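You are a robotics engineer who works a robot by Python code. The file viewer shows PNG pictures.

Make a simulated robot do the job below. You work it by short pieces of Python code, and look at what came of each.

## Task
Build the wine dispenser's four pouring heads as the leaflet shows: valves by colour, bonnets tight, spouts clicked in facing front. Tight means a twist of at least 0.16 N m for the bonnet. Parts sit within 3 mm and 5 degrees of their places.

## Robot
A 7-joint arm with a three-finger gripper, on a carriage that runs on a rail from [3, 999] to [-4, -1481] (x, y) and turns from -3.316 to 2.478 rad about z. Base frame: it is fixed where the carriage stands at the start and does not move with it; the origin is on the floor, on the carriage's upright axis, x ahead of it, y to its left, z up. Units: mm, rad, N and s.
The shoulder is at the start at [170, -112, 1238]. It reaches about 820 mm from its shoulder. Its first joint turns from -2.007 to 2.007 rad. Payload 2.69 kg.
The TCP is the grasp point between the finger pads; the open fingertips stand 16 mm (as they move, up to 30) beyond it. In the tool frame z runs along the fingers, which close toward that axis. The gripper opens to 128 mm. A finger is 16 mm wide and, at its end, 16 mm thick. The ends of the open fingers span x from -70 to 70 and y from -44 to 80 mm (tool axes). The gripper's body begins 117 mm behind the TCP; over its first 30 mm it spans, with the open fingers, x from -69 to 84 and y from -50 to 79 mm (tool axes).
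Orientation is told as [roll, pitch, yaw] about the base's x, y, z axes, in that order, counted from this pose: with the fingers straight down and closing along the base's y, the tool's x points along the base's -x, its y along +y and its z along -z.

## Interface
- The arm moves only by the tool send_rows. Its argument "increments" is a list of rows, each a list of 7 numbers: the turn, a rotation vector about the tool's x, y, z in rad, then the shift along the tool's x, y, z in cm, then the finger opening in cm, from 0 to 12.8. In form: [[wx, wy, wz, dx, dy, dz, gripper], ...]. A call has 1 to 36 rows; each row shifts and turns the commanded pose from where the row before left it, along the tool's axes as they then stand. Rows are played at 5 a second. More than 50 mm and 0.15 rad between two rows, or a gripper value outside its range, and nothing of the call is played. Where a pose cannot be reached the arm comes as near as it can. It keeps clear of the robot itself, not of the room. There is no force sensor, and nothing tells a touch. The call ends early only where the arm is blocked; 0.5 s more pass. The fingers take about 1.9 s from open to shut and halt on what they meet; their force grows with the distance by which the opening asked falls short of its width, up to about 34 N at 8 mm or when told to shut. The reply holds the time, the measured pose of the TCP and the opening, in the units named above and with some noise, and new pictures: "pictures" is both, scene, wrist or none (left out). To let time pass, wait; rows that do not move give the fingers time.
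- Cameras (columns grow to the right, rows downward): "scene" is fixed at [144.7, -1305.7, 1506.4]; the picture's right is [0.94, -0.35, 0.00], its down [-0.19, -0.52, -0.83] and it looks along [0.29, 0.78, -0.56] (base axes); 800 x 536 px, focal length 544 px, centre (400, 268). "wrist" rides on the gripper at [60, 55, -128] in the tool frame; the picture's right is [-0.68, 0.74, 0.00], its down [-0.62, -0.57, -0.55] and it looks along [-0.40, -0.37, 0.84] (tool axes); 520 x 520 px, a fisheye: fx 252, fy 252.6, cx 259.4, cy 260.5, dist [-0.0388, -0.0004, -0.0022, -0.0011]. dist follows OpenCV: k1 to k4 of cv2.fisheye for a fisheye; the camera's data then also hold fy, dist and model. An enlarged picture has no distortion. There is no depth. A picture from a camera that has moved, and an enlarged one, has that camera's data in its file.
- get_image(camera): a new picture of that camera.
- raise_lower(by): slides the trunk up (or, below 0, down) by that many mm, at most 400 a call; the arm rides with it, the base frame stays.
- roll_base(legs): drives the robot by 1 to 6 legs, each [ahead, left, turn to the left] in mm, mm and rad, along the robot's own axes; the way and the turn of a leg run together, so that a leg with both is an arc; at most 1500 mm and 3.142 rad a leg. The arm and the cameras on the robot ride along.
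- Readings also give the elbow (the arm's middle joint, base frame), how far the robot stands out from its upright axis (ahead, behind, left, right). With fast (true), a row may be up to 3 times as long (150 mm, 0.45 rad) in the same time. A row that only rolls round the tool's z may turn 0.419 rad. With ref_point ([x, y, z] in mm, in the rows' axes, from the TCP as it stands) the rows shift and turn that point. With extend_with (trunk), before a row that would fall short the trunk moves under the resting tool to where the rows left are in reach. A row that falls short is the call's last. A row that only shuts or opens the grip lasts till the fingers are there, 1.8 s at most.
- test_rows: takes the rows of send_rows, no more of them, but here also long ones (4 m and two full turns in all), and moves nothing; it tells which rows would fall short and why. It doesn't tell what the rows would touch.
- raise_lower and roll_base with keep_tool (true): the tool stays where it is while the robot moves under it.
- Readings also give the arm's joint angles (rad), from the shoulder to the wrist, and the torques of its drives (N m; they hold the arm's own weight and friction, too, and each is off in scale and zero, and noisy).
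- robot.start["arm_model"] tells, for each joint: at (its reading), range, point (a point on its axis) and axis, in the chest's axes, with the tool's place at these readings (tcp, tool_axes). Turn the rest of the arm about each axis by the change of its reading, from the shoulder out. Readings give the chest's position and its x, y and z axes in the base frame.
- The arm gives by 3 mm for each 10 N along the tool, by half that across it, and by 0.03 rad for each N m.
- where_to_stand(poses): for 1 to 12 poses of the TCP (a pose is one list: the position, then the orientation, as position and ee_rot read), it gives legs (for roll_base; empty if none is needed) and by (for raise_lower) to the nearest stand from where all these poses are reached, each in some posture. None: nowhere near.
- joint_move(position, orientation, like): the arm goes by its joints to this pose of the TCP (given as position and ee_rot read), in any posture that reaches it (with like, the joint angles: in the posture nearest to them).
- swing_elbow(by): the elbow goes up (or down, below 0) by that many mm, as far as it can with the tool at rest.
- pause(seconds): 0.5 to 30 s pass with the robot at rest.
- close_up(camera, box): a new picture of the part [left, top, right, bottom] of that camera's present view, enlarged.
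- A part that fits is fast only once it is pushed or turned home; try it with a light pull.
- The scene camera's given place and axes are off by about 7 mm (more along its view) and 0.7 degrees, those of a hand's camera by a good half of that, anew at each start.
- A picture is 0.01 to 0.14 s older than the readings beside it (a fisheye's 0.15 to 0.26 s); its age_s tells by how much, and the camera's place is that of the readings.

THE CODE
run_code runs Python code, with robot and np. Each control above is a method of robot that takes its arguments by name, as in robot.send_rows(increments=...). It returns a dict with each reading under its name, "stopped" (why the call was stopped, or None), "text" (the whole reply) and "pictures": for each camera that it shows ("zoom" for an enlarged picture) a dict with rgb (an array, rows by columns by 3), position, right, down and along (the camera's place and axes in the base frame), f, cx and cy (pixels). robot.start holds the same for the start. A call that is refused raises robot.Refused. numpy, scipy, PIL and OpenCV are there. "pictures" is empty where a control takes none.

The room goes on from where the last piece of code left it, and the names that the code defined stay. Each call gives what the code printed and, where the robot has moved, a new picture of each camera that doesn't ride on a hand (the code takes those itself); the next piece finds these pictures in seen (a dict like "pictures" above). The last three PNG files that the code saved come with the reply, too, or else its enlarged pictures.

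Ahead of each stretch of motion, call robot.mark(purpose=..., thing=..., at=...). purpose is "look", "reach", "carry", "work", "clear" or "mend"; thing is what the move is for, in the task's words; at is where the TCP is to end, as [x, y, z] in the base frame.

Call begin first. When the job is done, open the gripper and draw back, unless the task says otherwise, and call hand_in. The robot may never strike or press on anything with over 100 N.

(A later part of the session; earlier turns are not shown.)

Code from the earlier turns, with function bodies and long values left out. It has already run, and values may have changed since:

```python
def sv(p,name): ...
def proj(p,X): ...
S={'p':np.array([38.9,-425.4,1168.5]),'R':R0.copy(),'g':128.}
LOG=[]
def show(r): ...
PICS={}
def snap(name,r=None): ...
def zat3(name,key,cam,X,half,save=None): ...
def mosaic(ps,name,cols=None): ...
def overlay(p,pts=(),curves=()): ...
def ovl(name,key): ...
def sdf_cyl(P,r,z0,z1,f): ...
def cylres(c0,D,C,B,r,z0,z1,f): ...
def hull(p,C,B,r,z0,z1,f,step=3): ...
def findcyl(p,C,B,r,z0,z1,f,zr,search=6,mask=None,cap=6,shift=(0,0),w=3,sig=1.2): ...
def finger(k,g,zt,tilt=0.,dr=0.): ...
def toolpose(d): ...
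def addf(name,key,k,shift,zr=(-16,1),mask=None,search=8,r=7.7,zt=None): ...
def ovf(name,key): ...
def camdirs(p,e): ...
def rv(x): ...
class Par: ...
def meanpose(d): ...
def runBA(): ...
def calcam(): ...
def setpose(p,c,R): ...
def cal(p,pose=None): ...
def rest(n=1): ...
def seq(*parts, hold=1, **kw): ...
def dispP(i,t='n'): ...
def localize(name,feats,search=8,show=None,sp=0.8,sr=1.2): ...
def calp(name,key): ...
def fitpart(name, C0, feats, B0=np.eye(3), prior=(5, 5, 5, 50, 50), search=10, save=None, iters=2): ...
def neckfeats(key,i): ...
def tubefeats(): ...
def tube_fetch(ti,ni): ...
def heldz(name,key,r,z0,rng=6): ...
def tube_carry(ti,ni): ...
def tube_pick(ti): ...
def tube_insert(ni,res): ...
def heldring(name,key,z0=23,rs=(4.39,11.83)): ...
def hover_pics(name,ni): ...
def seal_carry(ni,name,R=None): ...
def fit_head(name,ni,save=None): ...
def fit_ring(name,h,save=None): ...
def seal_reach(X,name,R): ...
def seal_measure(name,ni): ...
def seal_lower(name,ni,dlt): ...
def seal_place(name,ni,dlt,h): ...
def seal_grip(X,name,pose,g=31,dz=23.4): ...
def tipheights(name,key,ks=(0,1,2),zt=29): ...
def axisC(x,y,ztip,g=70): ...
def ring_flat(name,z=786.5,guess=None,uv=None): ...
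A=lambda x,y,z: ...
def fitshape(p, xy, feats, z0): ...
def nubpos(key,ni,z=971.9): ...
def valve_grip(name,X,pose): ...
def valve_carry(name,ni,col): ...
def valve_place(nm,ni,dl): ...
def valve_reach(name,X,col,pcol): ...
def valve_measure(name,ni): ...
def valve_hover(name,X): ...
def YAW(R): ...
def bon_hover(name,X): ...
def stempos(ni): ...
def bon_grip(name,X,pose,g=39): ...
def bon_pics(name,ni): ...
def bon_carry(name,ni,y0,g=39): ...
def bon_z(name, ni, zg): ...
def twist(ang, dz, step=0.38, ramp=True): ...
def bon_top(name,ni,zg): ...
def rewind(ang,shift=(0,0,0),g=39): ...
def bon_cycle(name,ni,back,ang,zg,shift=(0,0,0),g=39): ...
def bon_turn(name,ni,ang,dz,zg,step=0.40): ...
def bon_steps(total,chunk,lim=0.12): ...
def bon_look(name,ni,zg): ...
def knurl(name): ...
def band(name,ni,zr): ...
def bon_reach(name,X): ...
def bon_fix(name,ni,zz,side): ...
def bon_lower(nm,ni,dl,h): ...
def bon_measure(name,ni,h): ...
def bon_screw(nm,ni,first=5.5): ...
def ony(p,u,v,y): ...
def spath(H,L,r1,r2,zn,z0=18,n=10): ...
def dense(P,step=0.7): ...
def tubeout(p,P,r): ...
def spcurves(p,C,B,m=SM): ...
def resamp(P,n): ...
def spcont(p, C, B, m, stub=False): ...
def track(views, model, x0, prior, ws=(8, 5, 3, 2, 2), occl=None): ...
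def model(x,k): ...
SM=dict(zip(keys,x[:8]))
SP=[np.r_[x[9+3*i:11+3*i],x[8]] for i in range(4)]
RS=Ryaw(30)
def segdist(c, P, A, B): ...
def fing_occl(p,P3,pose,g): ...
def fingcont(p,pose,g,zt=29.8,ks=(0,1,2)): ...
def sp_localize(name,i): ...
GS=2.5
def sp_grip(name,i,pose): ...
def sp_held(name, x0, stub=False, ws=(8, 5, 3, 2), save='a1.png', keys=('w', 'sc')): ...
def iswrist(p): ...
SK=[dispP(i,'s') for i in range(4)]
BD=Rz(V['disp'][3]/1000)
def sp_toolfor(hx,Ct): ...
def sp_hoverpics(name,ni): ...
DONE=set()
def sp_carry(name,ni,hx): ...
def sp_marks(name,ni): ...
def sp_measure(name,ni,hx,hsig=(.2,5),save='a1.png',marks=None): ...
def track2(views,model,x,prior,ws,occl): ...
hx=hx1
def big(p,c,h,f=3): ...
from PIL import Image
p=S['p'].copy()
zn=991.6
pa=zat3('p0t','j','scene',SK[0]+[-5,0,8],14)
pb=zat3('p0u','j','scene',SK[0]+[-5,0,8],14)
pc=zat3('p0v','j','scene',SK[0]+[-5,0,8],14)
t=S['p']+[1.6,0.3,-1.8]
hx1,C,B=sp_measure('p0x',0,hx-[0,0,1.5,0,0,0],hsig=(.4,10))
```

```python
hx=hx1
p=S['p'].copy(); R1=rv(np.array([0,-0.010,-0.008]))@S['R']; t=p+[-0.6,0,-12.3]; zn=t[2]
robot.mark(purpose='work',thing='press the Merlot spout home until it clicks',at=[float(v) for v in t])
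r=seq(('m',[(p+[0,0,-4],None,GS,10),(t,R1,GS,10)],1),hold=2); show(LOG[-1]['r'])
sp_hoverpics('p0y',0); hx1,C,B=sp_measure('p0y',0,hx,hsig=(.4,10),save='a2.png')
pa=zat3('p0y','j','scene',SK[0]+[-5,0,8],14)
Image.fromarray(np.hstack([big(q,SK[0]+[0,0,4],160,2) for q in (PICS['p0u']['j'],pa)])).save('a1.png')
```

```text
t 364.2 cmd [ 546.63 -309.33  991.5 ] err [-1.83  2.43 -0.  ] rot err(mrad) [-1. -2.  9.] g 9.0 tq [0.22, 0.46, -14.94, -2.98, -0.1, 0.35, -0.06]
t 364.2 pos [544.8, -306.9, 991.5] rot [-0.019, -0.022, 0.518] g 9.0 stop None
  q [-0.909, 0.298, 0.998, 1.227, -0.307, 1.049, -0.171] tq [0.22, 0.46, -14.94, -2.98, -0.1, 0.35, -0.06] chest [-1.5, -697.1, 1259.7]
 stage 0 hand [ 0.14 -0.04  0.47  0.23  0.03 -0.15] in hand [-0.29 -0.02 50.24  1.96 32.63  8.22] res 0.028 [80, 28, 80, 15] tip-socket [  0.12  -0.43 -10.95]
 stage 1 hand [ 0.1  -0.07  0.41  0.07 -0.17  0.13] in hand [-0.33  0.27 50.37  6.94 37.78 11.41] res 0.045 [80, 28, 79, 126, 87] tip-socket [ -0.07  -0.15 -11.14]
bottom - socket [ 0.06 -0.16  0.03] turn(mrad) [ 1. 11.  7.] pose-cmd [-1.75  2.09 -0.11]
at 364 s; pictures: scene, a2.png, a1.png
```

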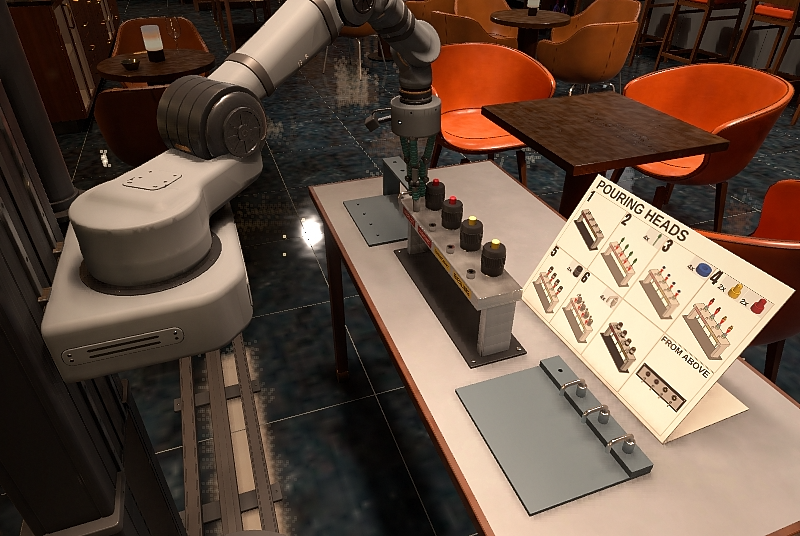

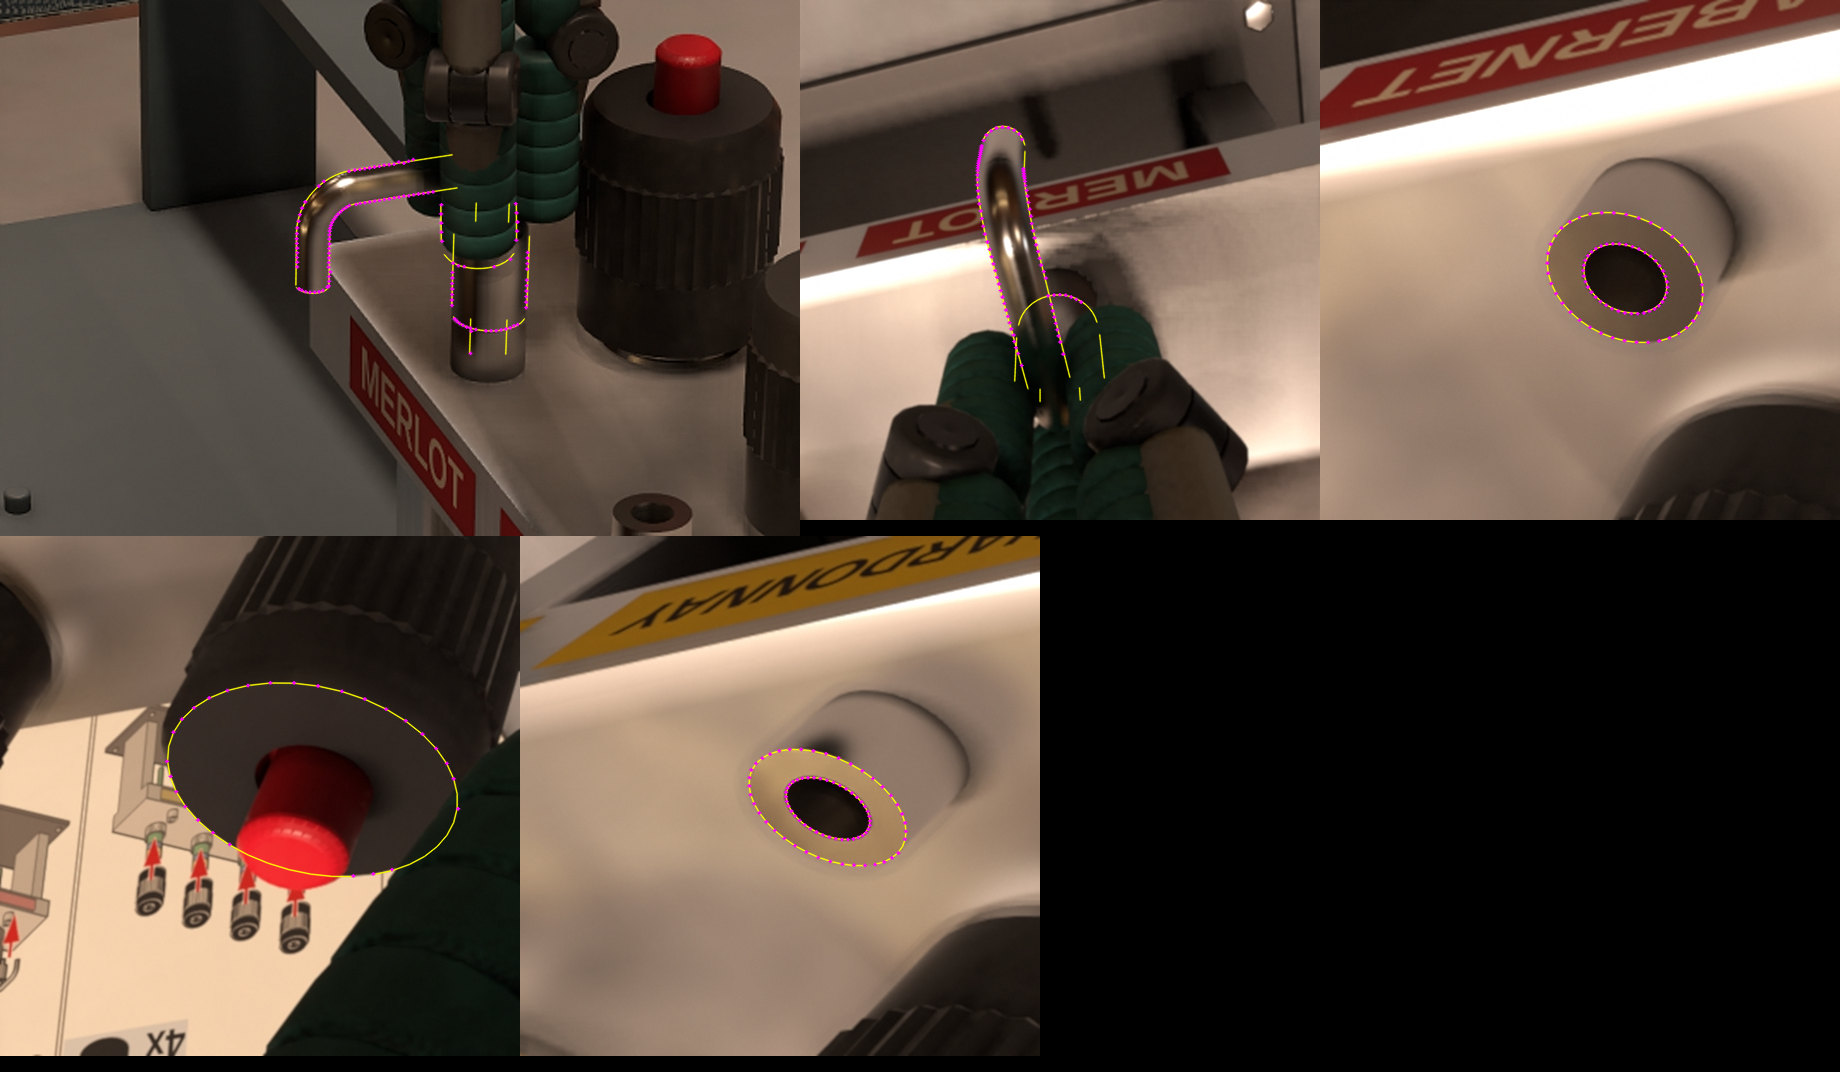

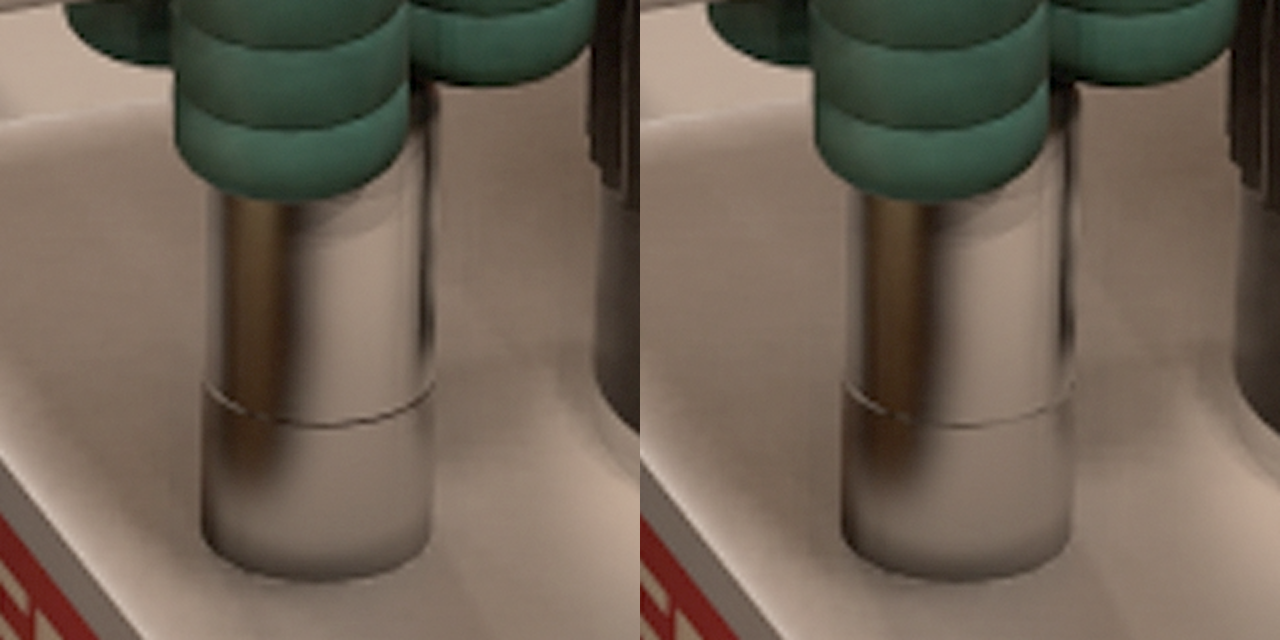

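```python
p=S['p'].copy()
t=np.r_[p[:2],zn-7.5]
robot.mark(purpose='work',thing='press the Merlot spout home until it clicks',at=[float(v) for v in t])
r=seq(('m',[(t,None,GS,12)],1),hold=2); show(LOG[-1]['r'])
snap('p0z'); pa=zat3('p0z','j','scene',SK[0]+[-5,0,8],14)
t=np.r_[p[:2],zn+2.2]
robot.mark(purpose='work',thing='light pull to check the Merlot spout',at=[float(v) for v in t])
r=seq(('m',[(t,None,GS,12)],1),hold=2); show(LOG[-1]['r'])
snap('p0A'); pb=zat3('p0A','j','scene',SK[0]+[-5,0,8],14)
Image.fromarray(np.hstack([big(q,SK[0]+[0,0,4],160,2) for q in (PICS['p0y']['j'],pa,pb)])).save('a1.png')
```

```text
t 365.1 cmd [ 546.63 -309.33  984.  ] err [-1.93  2.33  7.5 ] rot err(mrad) [-0. -3.  6.] g 9.0 tq [0.57, 0.05, -8.06, -0.12, -0.07, 0.05, -0.06]
t 365.1 pos [544.7, -307.0, 991.5] rot [-0.019, -0.023, 0.515] g 9.0 stop None
  q [-0.908, 0.297, 1.005, 1.22, -0.305, 1.047, -0.171] tq [0.57, 0.05, -8.06, -0.12, -0.07, 0.05, -0.06] chest [-3.8, -698.5, 1259.1]
t 366.0 cmd [ 546.63 -309.33  993.7 ] err [-1.73  2.53 -2.2 ] rot err(mrad) [-2. -0.  8.] g 9.0 tq [0.52, -0.61, -16.39, -4.88, -0.04, -0.02, -0.11]
t 366.0 pos [544.9, -306.8, 991.5] rot [-0.019, -0.02, 0.517] g 9.0 stop None
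  q [-0.908, 0.295, 1.0, 1.223, -0.311, 1.052, -0.169] tq [0.52, -0.61, -16.39, -4.88, -0.04, -0.02, -0.11] chest [-0.9, -698.2, 1259.9]
at 366 s; pictures: scene, a1.png
```

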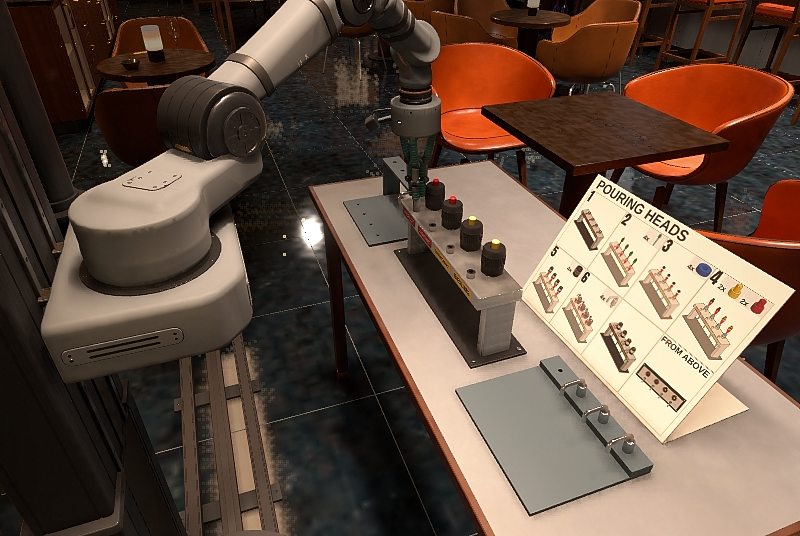

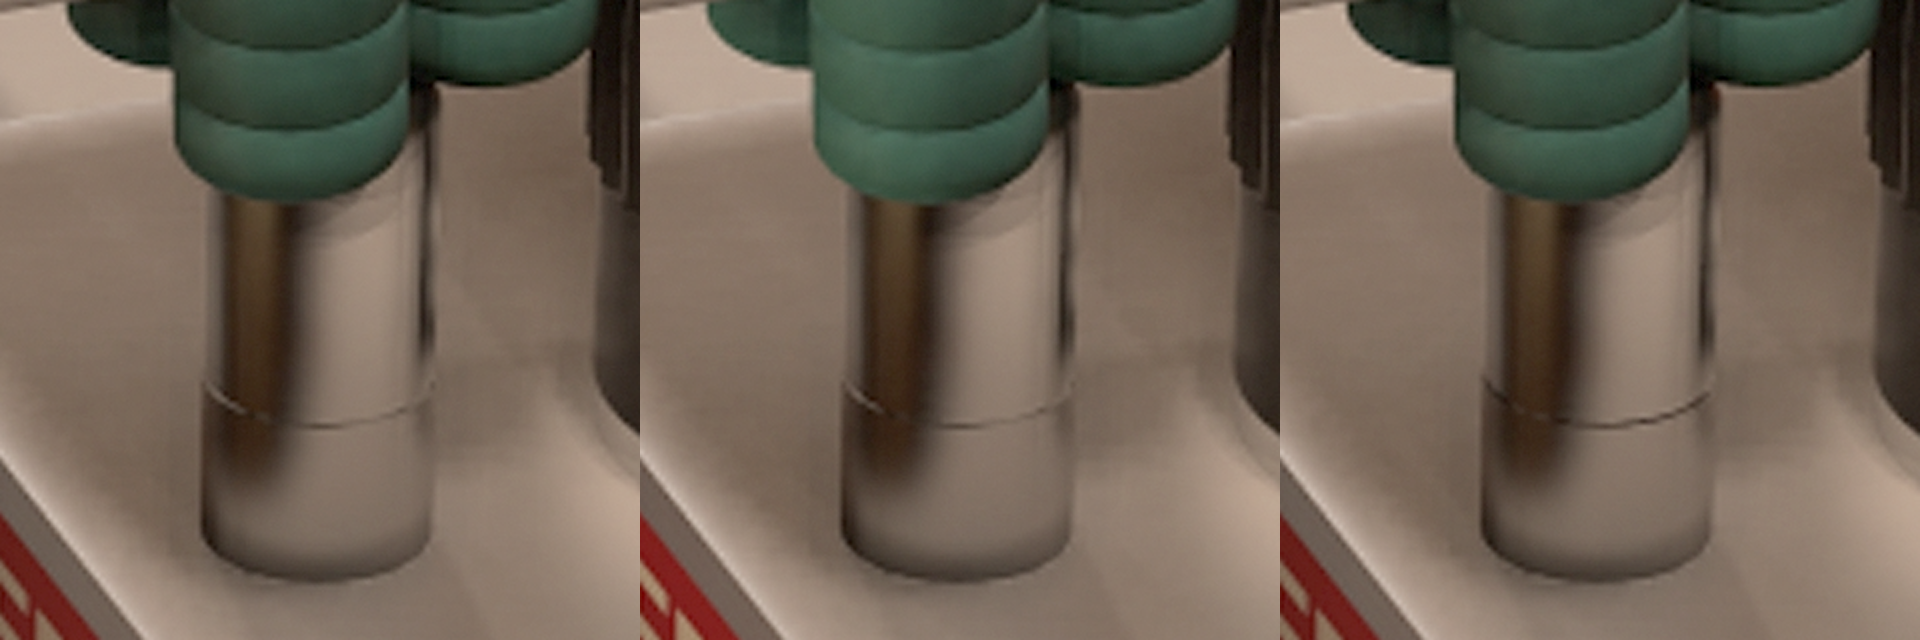

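```python
r=robot.pause(seconds=1.0); show(r)
snap('p0B',r); pc=zat3('p0B','j','scene',SK[0]+[-5,0,8],14)
Image.fromarray(np.hstack([big(q,SK[0]+[0,0,4],160,2) for q in (pa,pb,pc)])).save('a1.png')
am=robot.start['arm_model']; print(am if len(str(am))<2500 else str(am)[:2500]); print([k for k in r.keys()])
```

```text
t 367.0 pos [544.9, -306.8, 991.6] rot [-0.019, -0.02, 0.517] g 9.0 stop None
  q [-0.908, 0.293, 1.0, 1.223, -0.311, 1.052, -0.169] tq [0.27, -0.54, -17.08, -5.4, 0.01, -0.33, -0.08] chest [-0.9, -698.3, 1260.0]
{'at': [0.79744, 1.1692, 0.2892, 1.75126, -0.36233, 1.29748, -2.32897], 'range': [[-1.95477, 1.95477], [-2.35619, 2.35619], [-0.31416, 2.70526], [0.03491, 2.56563], [-2.86234, 2.86234], [-2.86234, 2.86234], [-3.00197, 3.00197]], 'point': [[60.0, 0.0, -100.0], [169.7, -112.3, -20.0], [169.7, -112.3, 0.0], [125.1, -219.0, 265.3], [93.4, -295.0, 262.8], [38.9, -425.4, 191.1], [38.9, -425.4, 121.1]], 'axis': [[0.0, 0.0, -1.0], [0.0, 0.0, -1.0], [0.9227, -0.3855, 0.0], [0.9227, -0.3855, 0.0], [-0.3438, -0.8228, -0.4526], [0.6287, -0.5955, -0.5001], [0.0001, 0.0, -1.0]], 'slides': [False, False, False, False, False, False, False], 'tcp': [38.9, -425.4, -88.9], 'tool_axes': [[-1.0, 0.0001, -0.0001], [0.0001, 1.0, 0.0], [0.0001, 0.0, -1.0]]}
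['stopped', 'text', 't', 'position', 'ee_rot', 'gripper_width', 'joint angles', 'joint torques', 'elbow', 'trunk travel left (down, up)', 'robot x, y, heading', 'stands out', 'chest position', 'chest axes', 'pictures']
at 367 s; pictures: scene, a1.png
```

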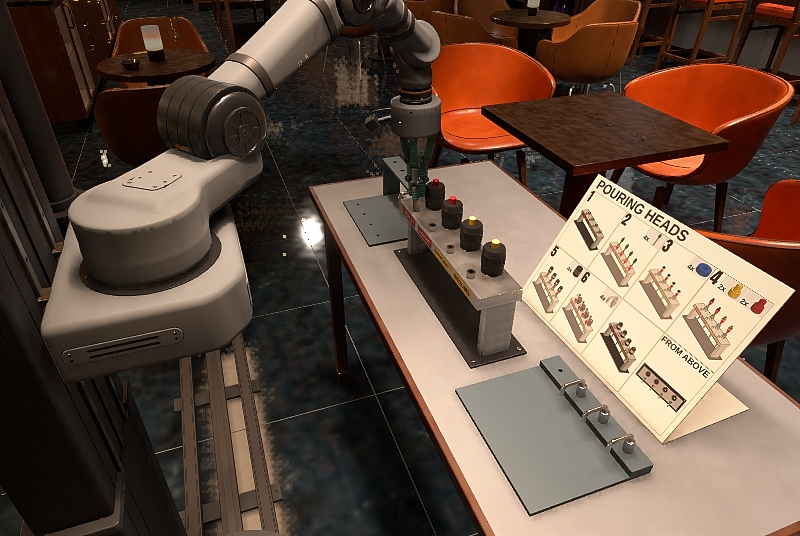

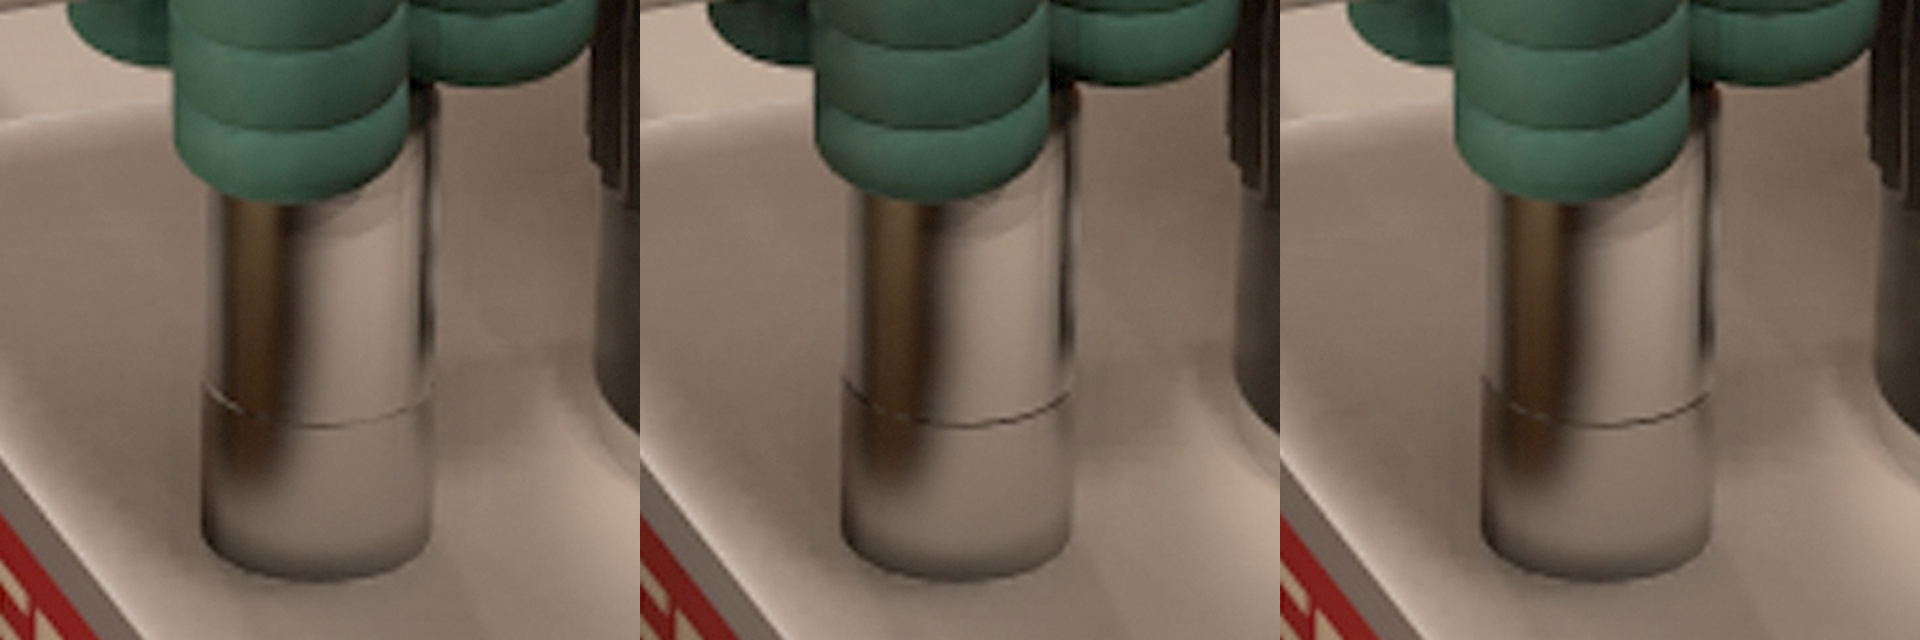

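```python
t=np.r_[p[:2],zn-11]
robot.mark(purpose='work',thing='press the Merlot spout home until it clicks',at=[float(v) for v in t])
r=seq(('m',[(t,None,GS,20)],1),hold=2); show(LOG[-1]['r'])
snap('p0C'); pa=zat3('p0C','j','scene',SK[0]+[-5,0,8],14)
t=np.r_[p[:2],zn+3.8]
robot.mark(purpose='work',thing='light pull to check the Merlot spout',at=[float(v) for v in t])
r=seq(('m',[(np.r_[p[:2],zn+1],None,GS,20),(t,None,GS,6)],1),hold=3); show(LOG[-1]['r'])
snap('p0D'); pb=zat3('p0D','j','scene',SK[0]+[-5,0,8],14)
Image.fromarray(np.hstack([big(q,SK[0]+[0,0,4],160,2) for q in (PICS['p0B']['j'],pa,pb)])).save('a1.png')
```

```text
t 367.9 cmd [ 546.63 -309.33  980.5 ] err [-1.83  2.43 11.  ] rot err(mrad) [ 2. -5.  8.] g 9.0 tq [0.04, -0.43, -7.11, -0.72, 0.16, -0.76, -0.06]
t 367.9 pos [544.8, -306.9, 991.5] rot [-0.018, -0.026, 0.517] g 9.0 stop None
  q [-0.904, 0.291, 1.009, 1.215, -0.307, 1.049, -0.168] tq [0.04, -0.43, -7.11, -0.72, 0.16, -0.76, -0.06] chest [-3.7, -699.6, 1260.9]
t 369.2 cmd [ 546.63 -309.33  995.3 ] err [-1.23  2.03  1.2 ] rot err(mrad) [-5. -1.  6.] g 9.0 tq [0.24, -0.66, -15.65, -4.72, 0.04, -0.1, -0.09]
t 369.2 pos [545.4, -307.3, 996.5] rot [-0.022, -0.019, 0.515] g 9.0 stop None
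  q [-0.901, 0.286, 0.993, 1.22, -0.314, 1.066, -0.171] tq [0.24, -0.66, -15.65, -4.72, 0.04, -0.1, -0.09] chest [-1.2, -697.4, 1261.1]
at 369 s; pictures: scene, a1.png
```

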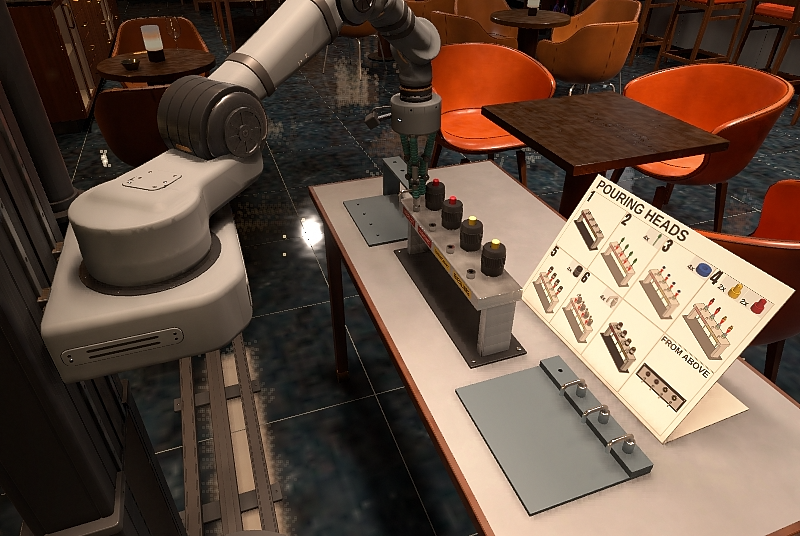

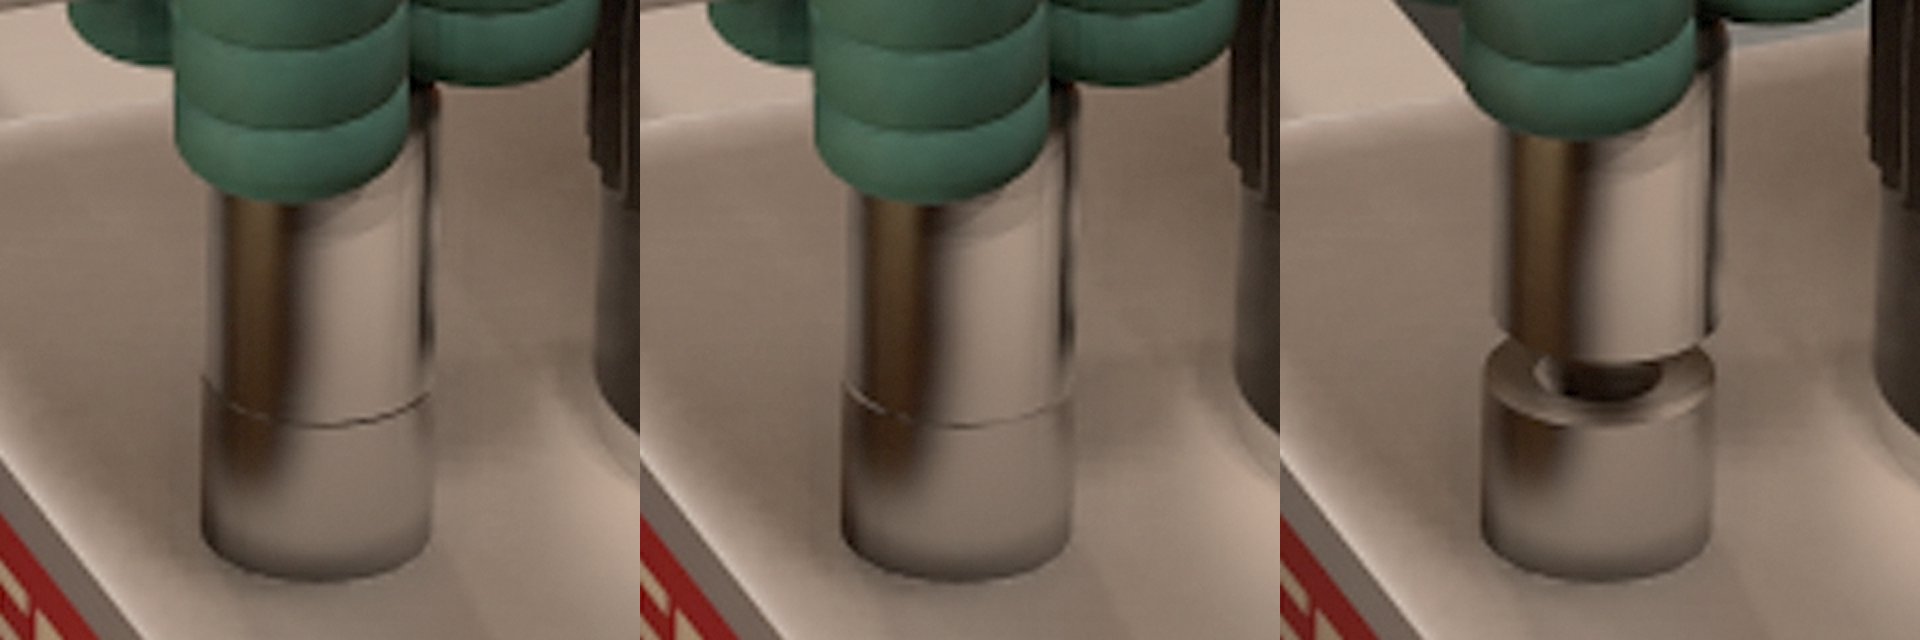

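```python
t=S['p']+[-0.3,0,9.0]
robot.mark(purpose='mend',thing='lift the Merlot spout clear to press it home again',at=[float(v) for v in t])
r=seq(('m',[(t,None,GS,20)],1),hold=2); show(LOG[-1]['r'])
sp_hoverpics('p0E',0); hx1,C,B=sp_measure('p0E',0,hx,hsig=(.4,10))
```

```text
t 370.1 cmd [ 546.33 -309.33 1004.3 ] err [-2.23  2.73  0.6 ] rot err(mrad) [-3. -0.  6.] g 9.0 tq [0.57, -1.02, -15.6, -4.68, 0.0, -0.05, -0.13]
t 370.1 pos [544.1, -306.6, 1004.9] rot [-0.02, -0.019, 0.515] g 9.0 stop None
  q [-0.899, 0.283, 0.974, 1.222, -0.321, 1.086, -0.176] tq [0.57, -1.02, -15.6, -4.68, 0.0, -0.05, -0.13] chest [-1.4, -697.5, 1261.1]
 stage 0 hand [-0.53  0.07 -1.75  0.08 -0.03  0.47] in hand [-0.29 -0.02 50.24  1.96 32.63  8.22] res 0.037 [80, 29, 80, 12] tip-socket [-0.35 -0.67  0.18]
 stage 1 hand [-0.57  0.06 -1.76  0.04 -0.27  0.64] in hand [-0.32  0.26 50.55  8.35 31.87 11.36] res 0.046 [80, 29, 80, 100, 77] tip-socket [-0.47 -0.35 -0.15]
bottom - socket [-0.41 -0.36 11.02] turn(mrad) [1. 6. 6.] pose-cmd [-1.88  2.01 -1.74]
at 370 s; pictures: scene, a1.png
```

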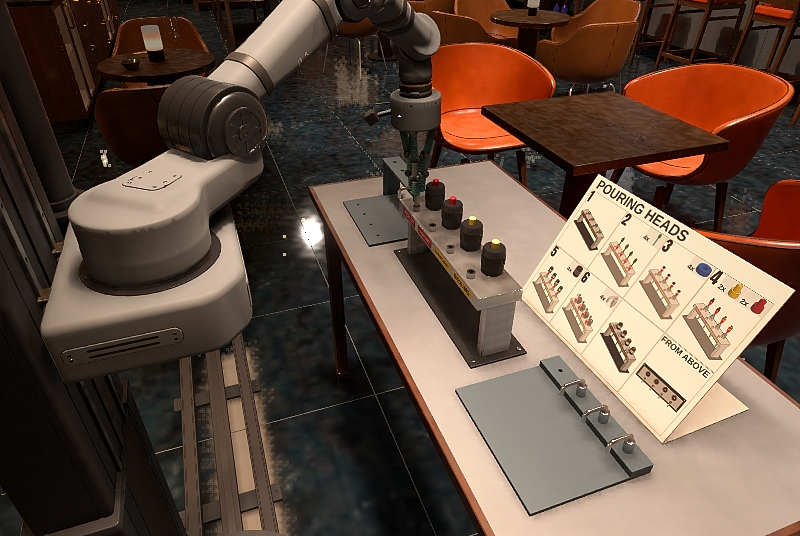

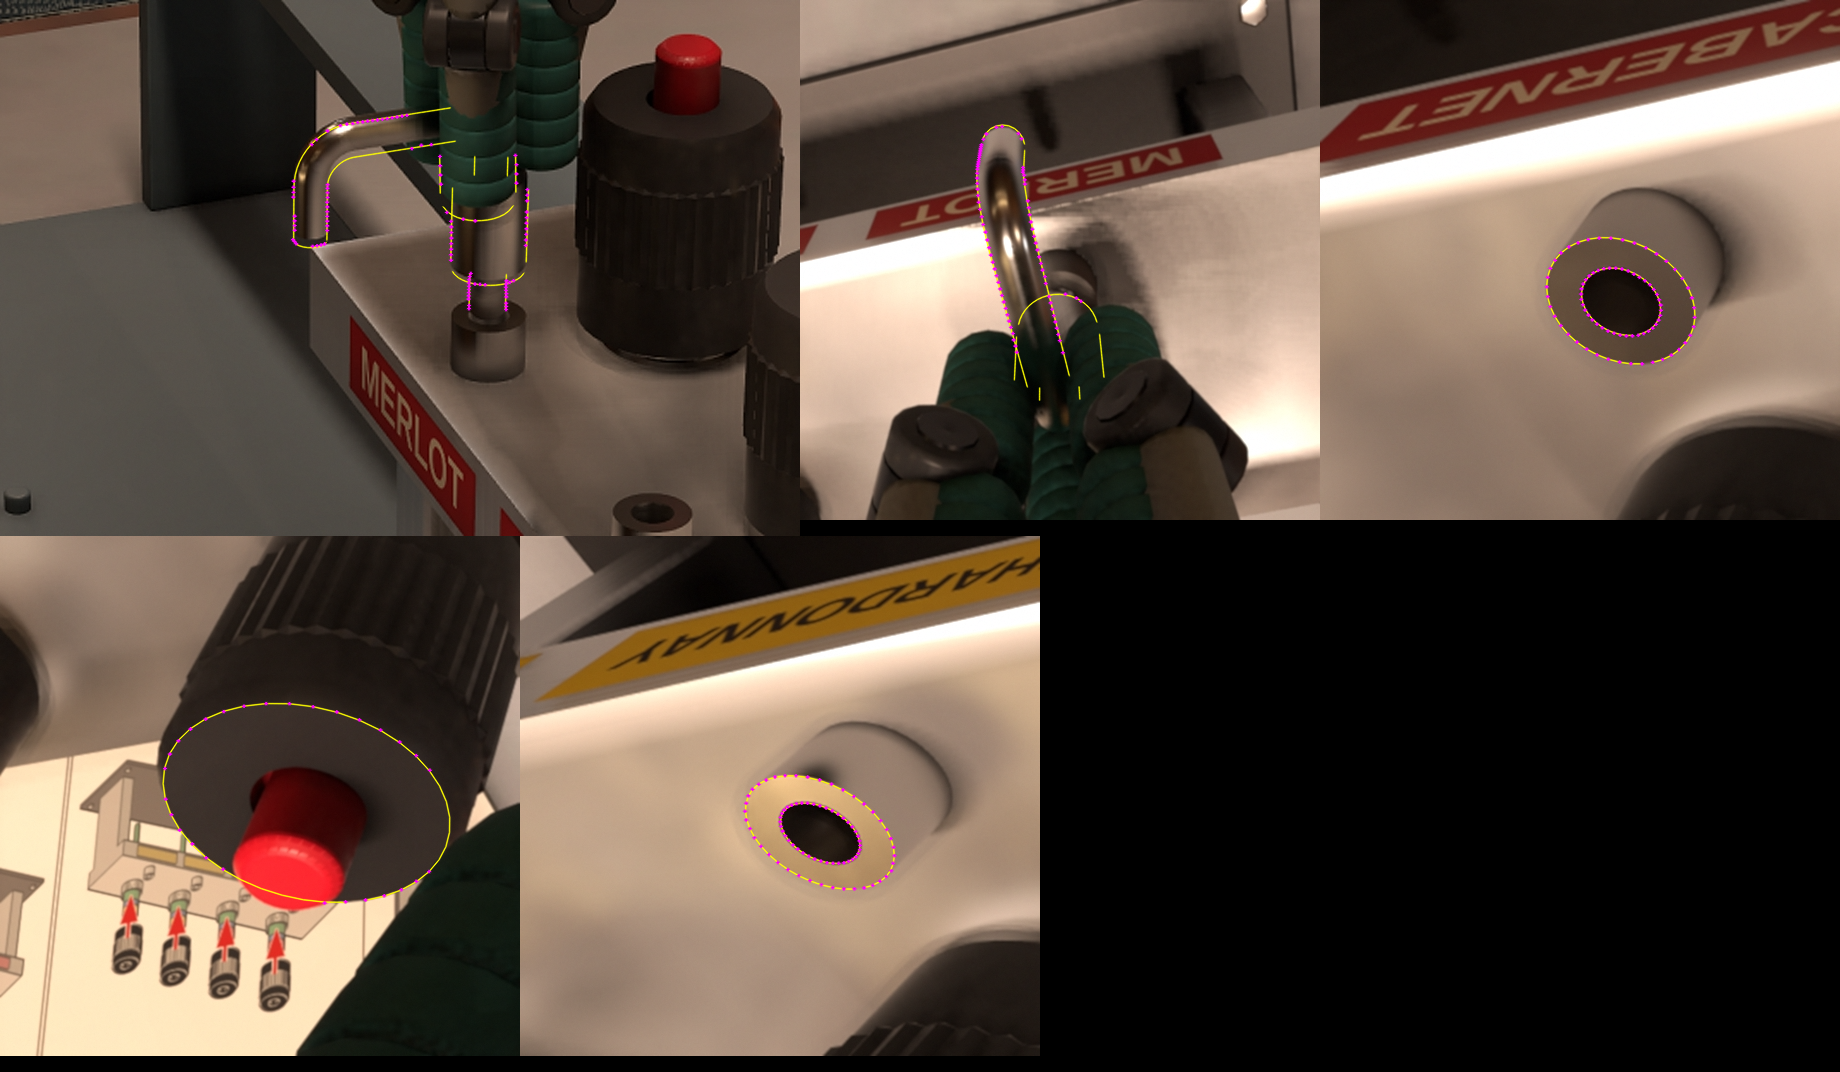

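```python
def sp_press(name,ni,dxy,gap,wine,over=5.0,pull=1.8):
    p=S['p'].copy(); zn=p[2]-gap; q=p+[dxy[0],dxy[1],0]; t=np.r_[q[:2],zn-over]
    robot.mark(purpose='work',thing='press the %s spout home until it clicks'%wine,at=[float(v) for v in t])
    seq(('m',[(q+[0,0,-min(2,max(gap-12,0.5))],None,GS,8),(t,None,GS,14)],1),hold=2); r=LOG[-1]['r']; show(r)
    snap(name+'a'); pa=zat3(name+'a','j','scene',SK[ni]+[-5,0,8],14*(1+.1*ni))
    return zn,r['position'][2],pa
def sp_pull(name,ni,z,wine,pa):
    t=np.r_[S['p'][:2],z]
    robot.mark(purpose='work',thing='light pull to check the %s spout'%wine,at=[float(v) for v in t])
    seq(('m',[(t,None,GS,12)],1),hold=3); show(LOG[-1]['r'])
    snap(name+'b'); pb=zat3(name+'b','j','scene',SK[ni]+[-5,0,8],14*(1+.1*ni))
    Image.fromarray(np.hstack([big(q,SK[ni]+[0,0,4],160,2) for q in (pa,pb)])).save('a1.png')
zn,zr,pa=sp_press('p0F',0,(0.0,0.25),12.5,'Merlot'); print(zn,zr)
sp_pull('p0F',0,zr+1.8,'Merlot',pa)
```

```text
t 371.2 cmd [ 546.33 -309.08  986.8 ] err [-1.43  0.98  4.3 ] rot err(mrad) [0. 0. 9.] g 9.0 tq [0.05, -0.44, -12.17, -2.49, 0.09, -0.36, -0.07]
t 371.2 pos [544.9, -308.1, 991.1] rot [-0.017, -0.02, 0.518] g 9.0 stop None
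  q [-0.897, 0.283, 1.005, 1.22, -0.309, 1.052, -0.168] tq [0.05, -0.44, -12.17, -2.49, 0.09, -0.36, -0.07] chest [-2.2, -697.9, 1261.1]
991.8000000000001 991.1
t 372.3 cmd [ 546.33 -309.08  992.9 ] err [-1.33  1.08 -1.8 ] rot err(mrad) [-3.  1.  8.] g 9.0 tq [0.03, -0.29, -18.68, -5.74, 0.01, -0.56, -0.02]
t 372.3 pos [545.0, -308.0, 991.1] rot [-0.019, -0.018, 0.517] g 9.0 stop None
  q [-0.951, 0.353, 1.014, 1.203, -0.311, 1.061, -0.188] tq [0.03, -0.29, -18.68, -5.74, 0.01, -0.56, -0.02] chest [-0.6, -698.7, 1262.4]
at 372 s; pictures: scene, a1.png
```

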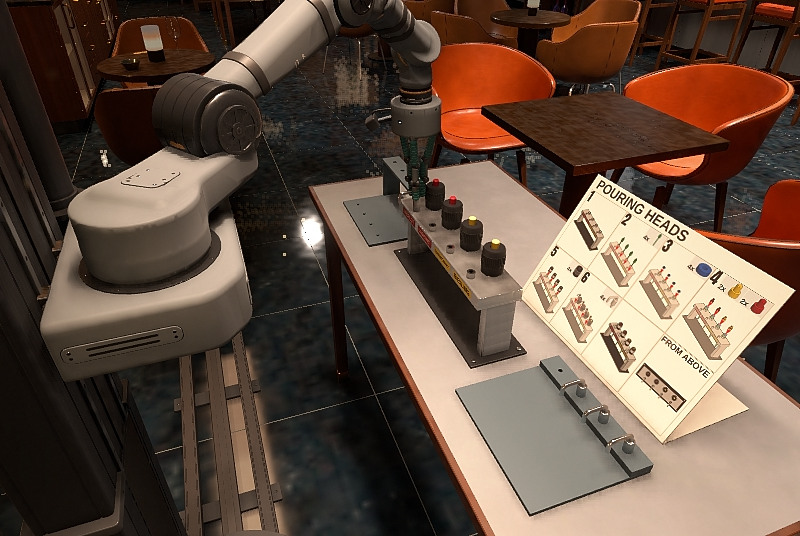

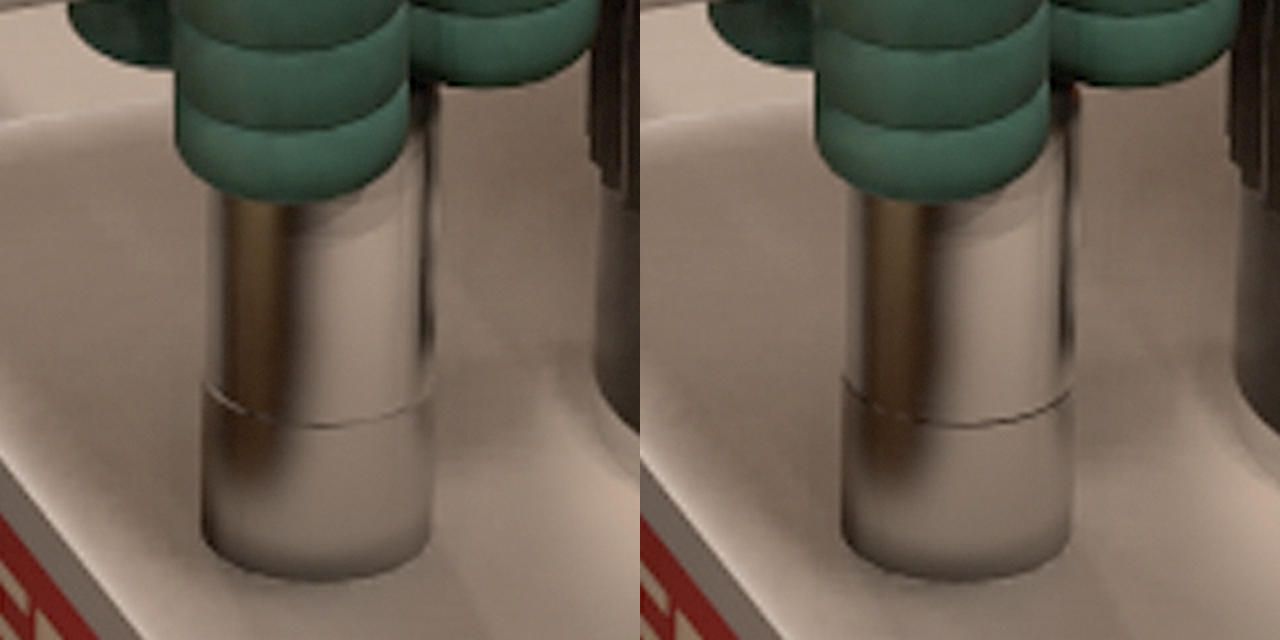

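```python
def sp_release(zr,wine,extra=[],blend=[4]):
    p=S['p'].copy(); q=np.r_[p[:2],zr-0.6]; q2=q+[-0.7,0,0]; top=q2+[0,0,32]
    wp=[(top,None,15,45)]+extra
    robot.mark(purpose='clear',thing='%s spout'%wine,at=[float(v) for v in top])
    return seq(('m',[(q,None,GS,15)],1),('p',[(q2,S['R'].copy(),14.0)]),('w',2),('m',wp,blend),hold=1)
sp_release(zr,'Merlot'); show(LOG[-1]['r']); DONE.add(0)
snap('p0G'); pb=zat3('p0G','j','scene',SK[0]+[-5,0,8],14); pw=zat3('p0G','sc','scene',SK[0]+[-10,0,22],26)
Image.fromarray(np.hstack([big(q,SK[0]+[0,0,4],160,2) for q in (pa,pb)])).save('a1.png'); sv(pw,'a2.png')
```

```text
t 374.4 cmd [ 545.63 -309.08 1022.5 ] err [-2.53  2.98  0.  ] rot err(mrad) [-2. -8.  5.] g 14.2 tq [0.72, -0.68, -15.83, -4.69, 0.0, -0.07, -0.13]
t 374.4 pos [543.1, -306.1, 1022.5] rot [-0.023, -0.026, 0.514] g 14.2 stop None
  q [-0.944, 0.34, 0.944, 1.213, -0.337, 1.129, -0.197] tq [0.72, -0.68, -15.83, -4.69, 0.0, -0.07, -0.13] chest [-1.1, -698.7, 1262.4]
at 374 s; pictures: scene, a1.png, a2.png
```

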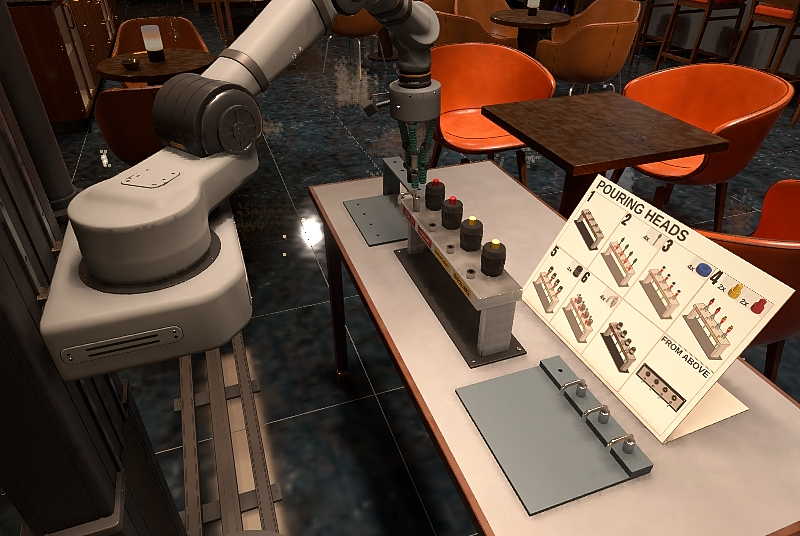

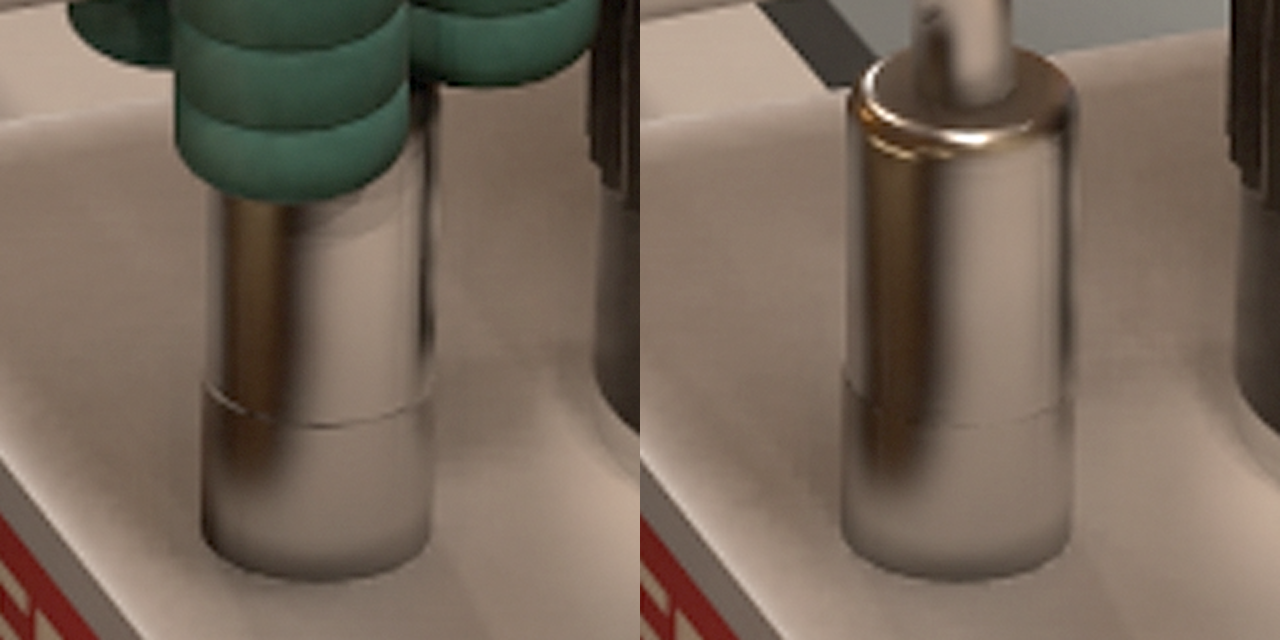

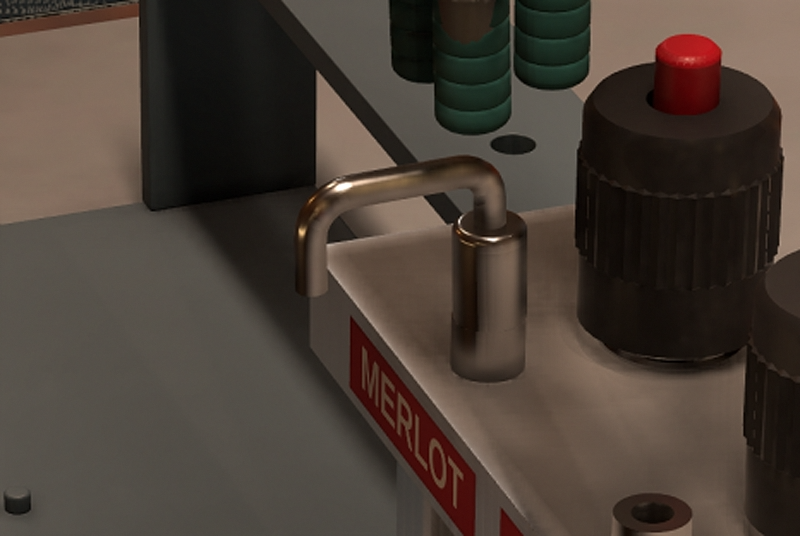

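```python
d=PICS['p0G']; zat3('p0G','w','wrist',SK[0]+[-18,0,22],50); zat3('p0G','sc','scene',SK[0]+[-10,0,22],26)
def sp_placed(name,ni,keys=('sc','w'),save='a2.png'):
    d=PICS[name]; P0,R0_=meanpose(d); views=[cal(d[k],(P0,R0_)) for k in keys]
    def model(x,k):
        cs=spcont(views[k],SK[ni]+x[:3],BD@rv(x[3:6]/1000),SM)
        if iswrist(views[k]):
            dR=rv(x[9:12]/1000); cs=[(c-(P0+x[6:9]))@dR+P0 for c in cs]
        return cs
    x,es,med=track(views,model,np.zeros(12),np.r_[.3,.3,.6,10,10,60,1.5,1.5,1.5,1.5,1.5,1.5],ws=(8,5,3,2),occl=lambda p,P3,k,x:fing_occl(p,P3,(P0,R0_),d['g']))
    print('spout',ni,'offset',x[:3],'turn(mrad)',x[3:6],'hand',x[6:],med,[len(e) for e in es])
    ims=[overlay(p,[e],[proj(p,c) for c in model(x,k)]) for k,(p,e) in enumerate(zip(views,es))]
    if save: mosaic(ims,save)
    return ims
sp_placed('p0G',0)
def sp_reach(name,i,wine):
    X=SP[i]; p=S['p'].copy(); t=np.r_[X[0]-2,X[1],880]
    robot.mark(purpose='reach',thing='spout for the %s head'%wine,at=[float(X[0]-2),float(X[1]),850.])
    wp=[([p[0],p[1]-8,1048],None,18),([X[0]-20,max(X[1]+30,-770),1040],RS,22),([X[0]-2,X[1],930],RS,22),(t,RS,22,60)]
    seq(('m',wp,[15,60,20]),hold=2); show(LOG[-1]['r'])
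    snap(name); zat3(name,'w','wrist',X+[-15,0,18],50); zat3(name,'sc','scene',X+[-15,0,30],32); return sp_localize(name,i)
pose=sp_reach('s1a',1,'Cabernet')
```

```text
spout 0 offset [ 0.2   0.02 -0.23] turn(mrad) [  3.3  -13.26   7.52] hand [ 0.71  0.07  0.38 -0.01 -0.06 13.74] 0.05464915564659049 [145, 130]
t 378.7 cmd [ 656.14 -793.04  880.  ] err [0.56 2.44 1.4 ] rot err(mrad) [-1. -5.  3.] g 21.1 tq [0.26, -0.68, -15.97, -3.85, -0.01, -0.11, -0.04]
t 378.7 pos [656.7, -790.6, 881.4] rot [-0.004, -0.004, 0.527] g 21.1 stop None
  q [-0.265, 0.559, 1.265, 1.157, -0.216, 0.829, -1.037] tq [0.26, -0.68, -15.97, -3.85, -0.01, -0.11, -0.04] chest [-1.1, -698.7, 1262.0]
loc [-0.7  -1.31  0.9   0.4   1.57 -0.57] 0.04469225690203468 [136, 48] pose-cmd [-0.5   0.36  2.9 ] [-1.  -3.5  3.2]
at 379 s; pictures: scene, a2.png, a1.png
```

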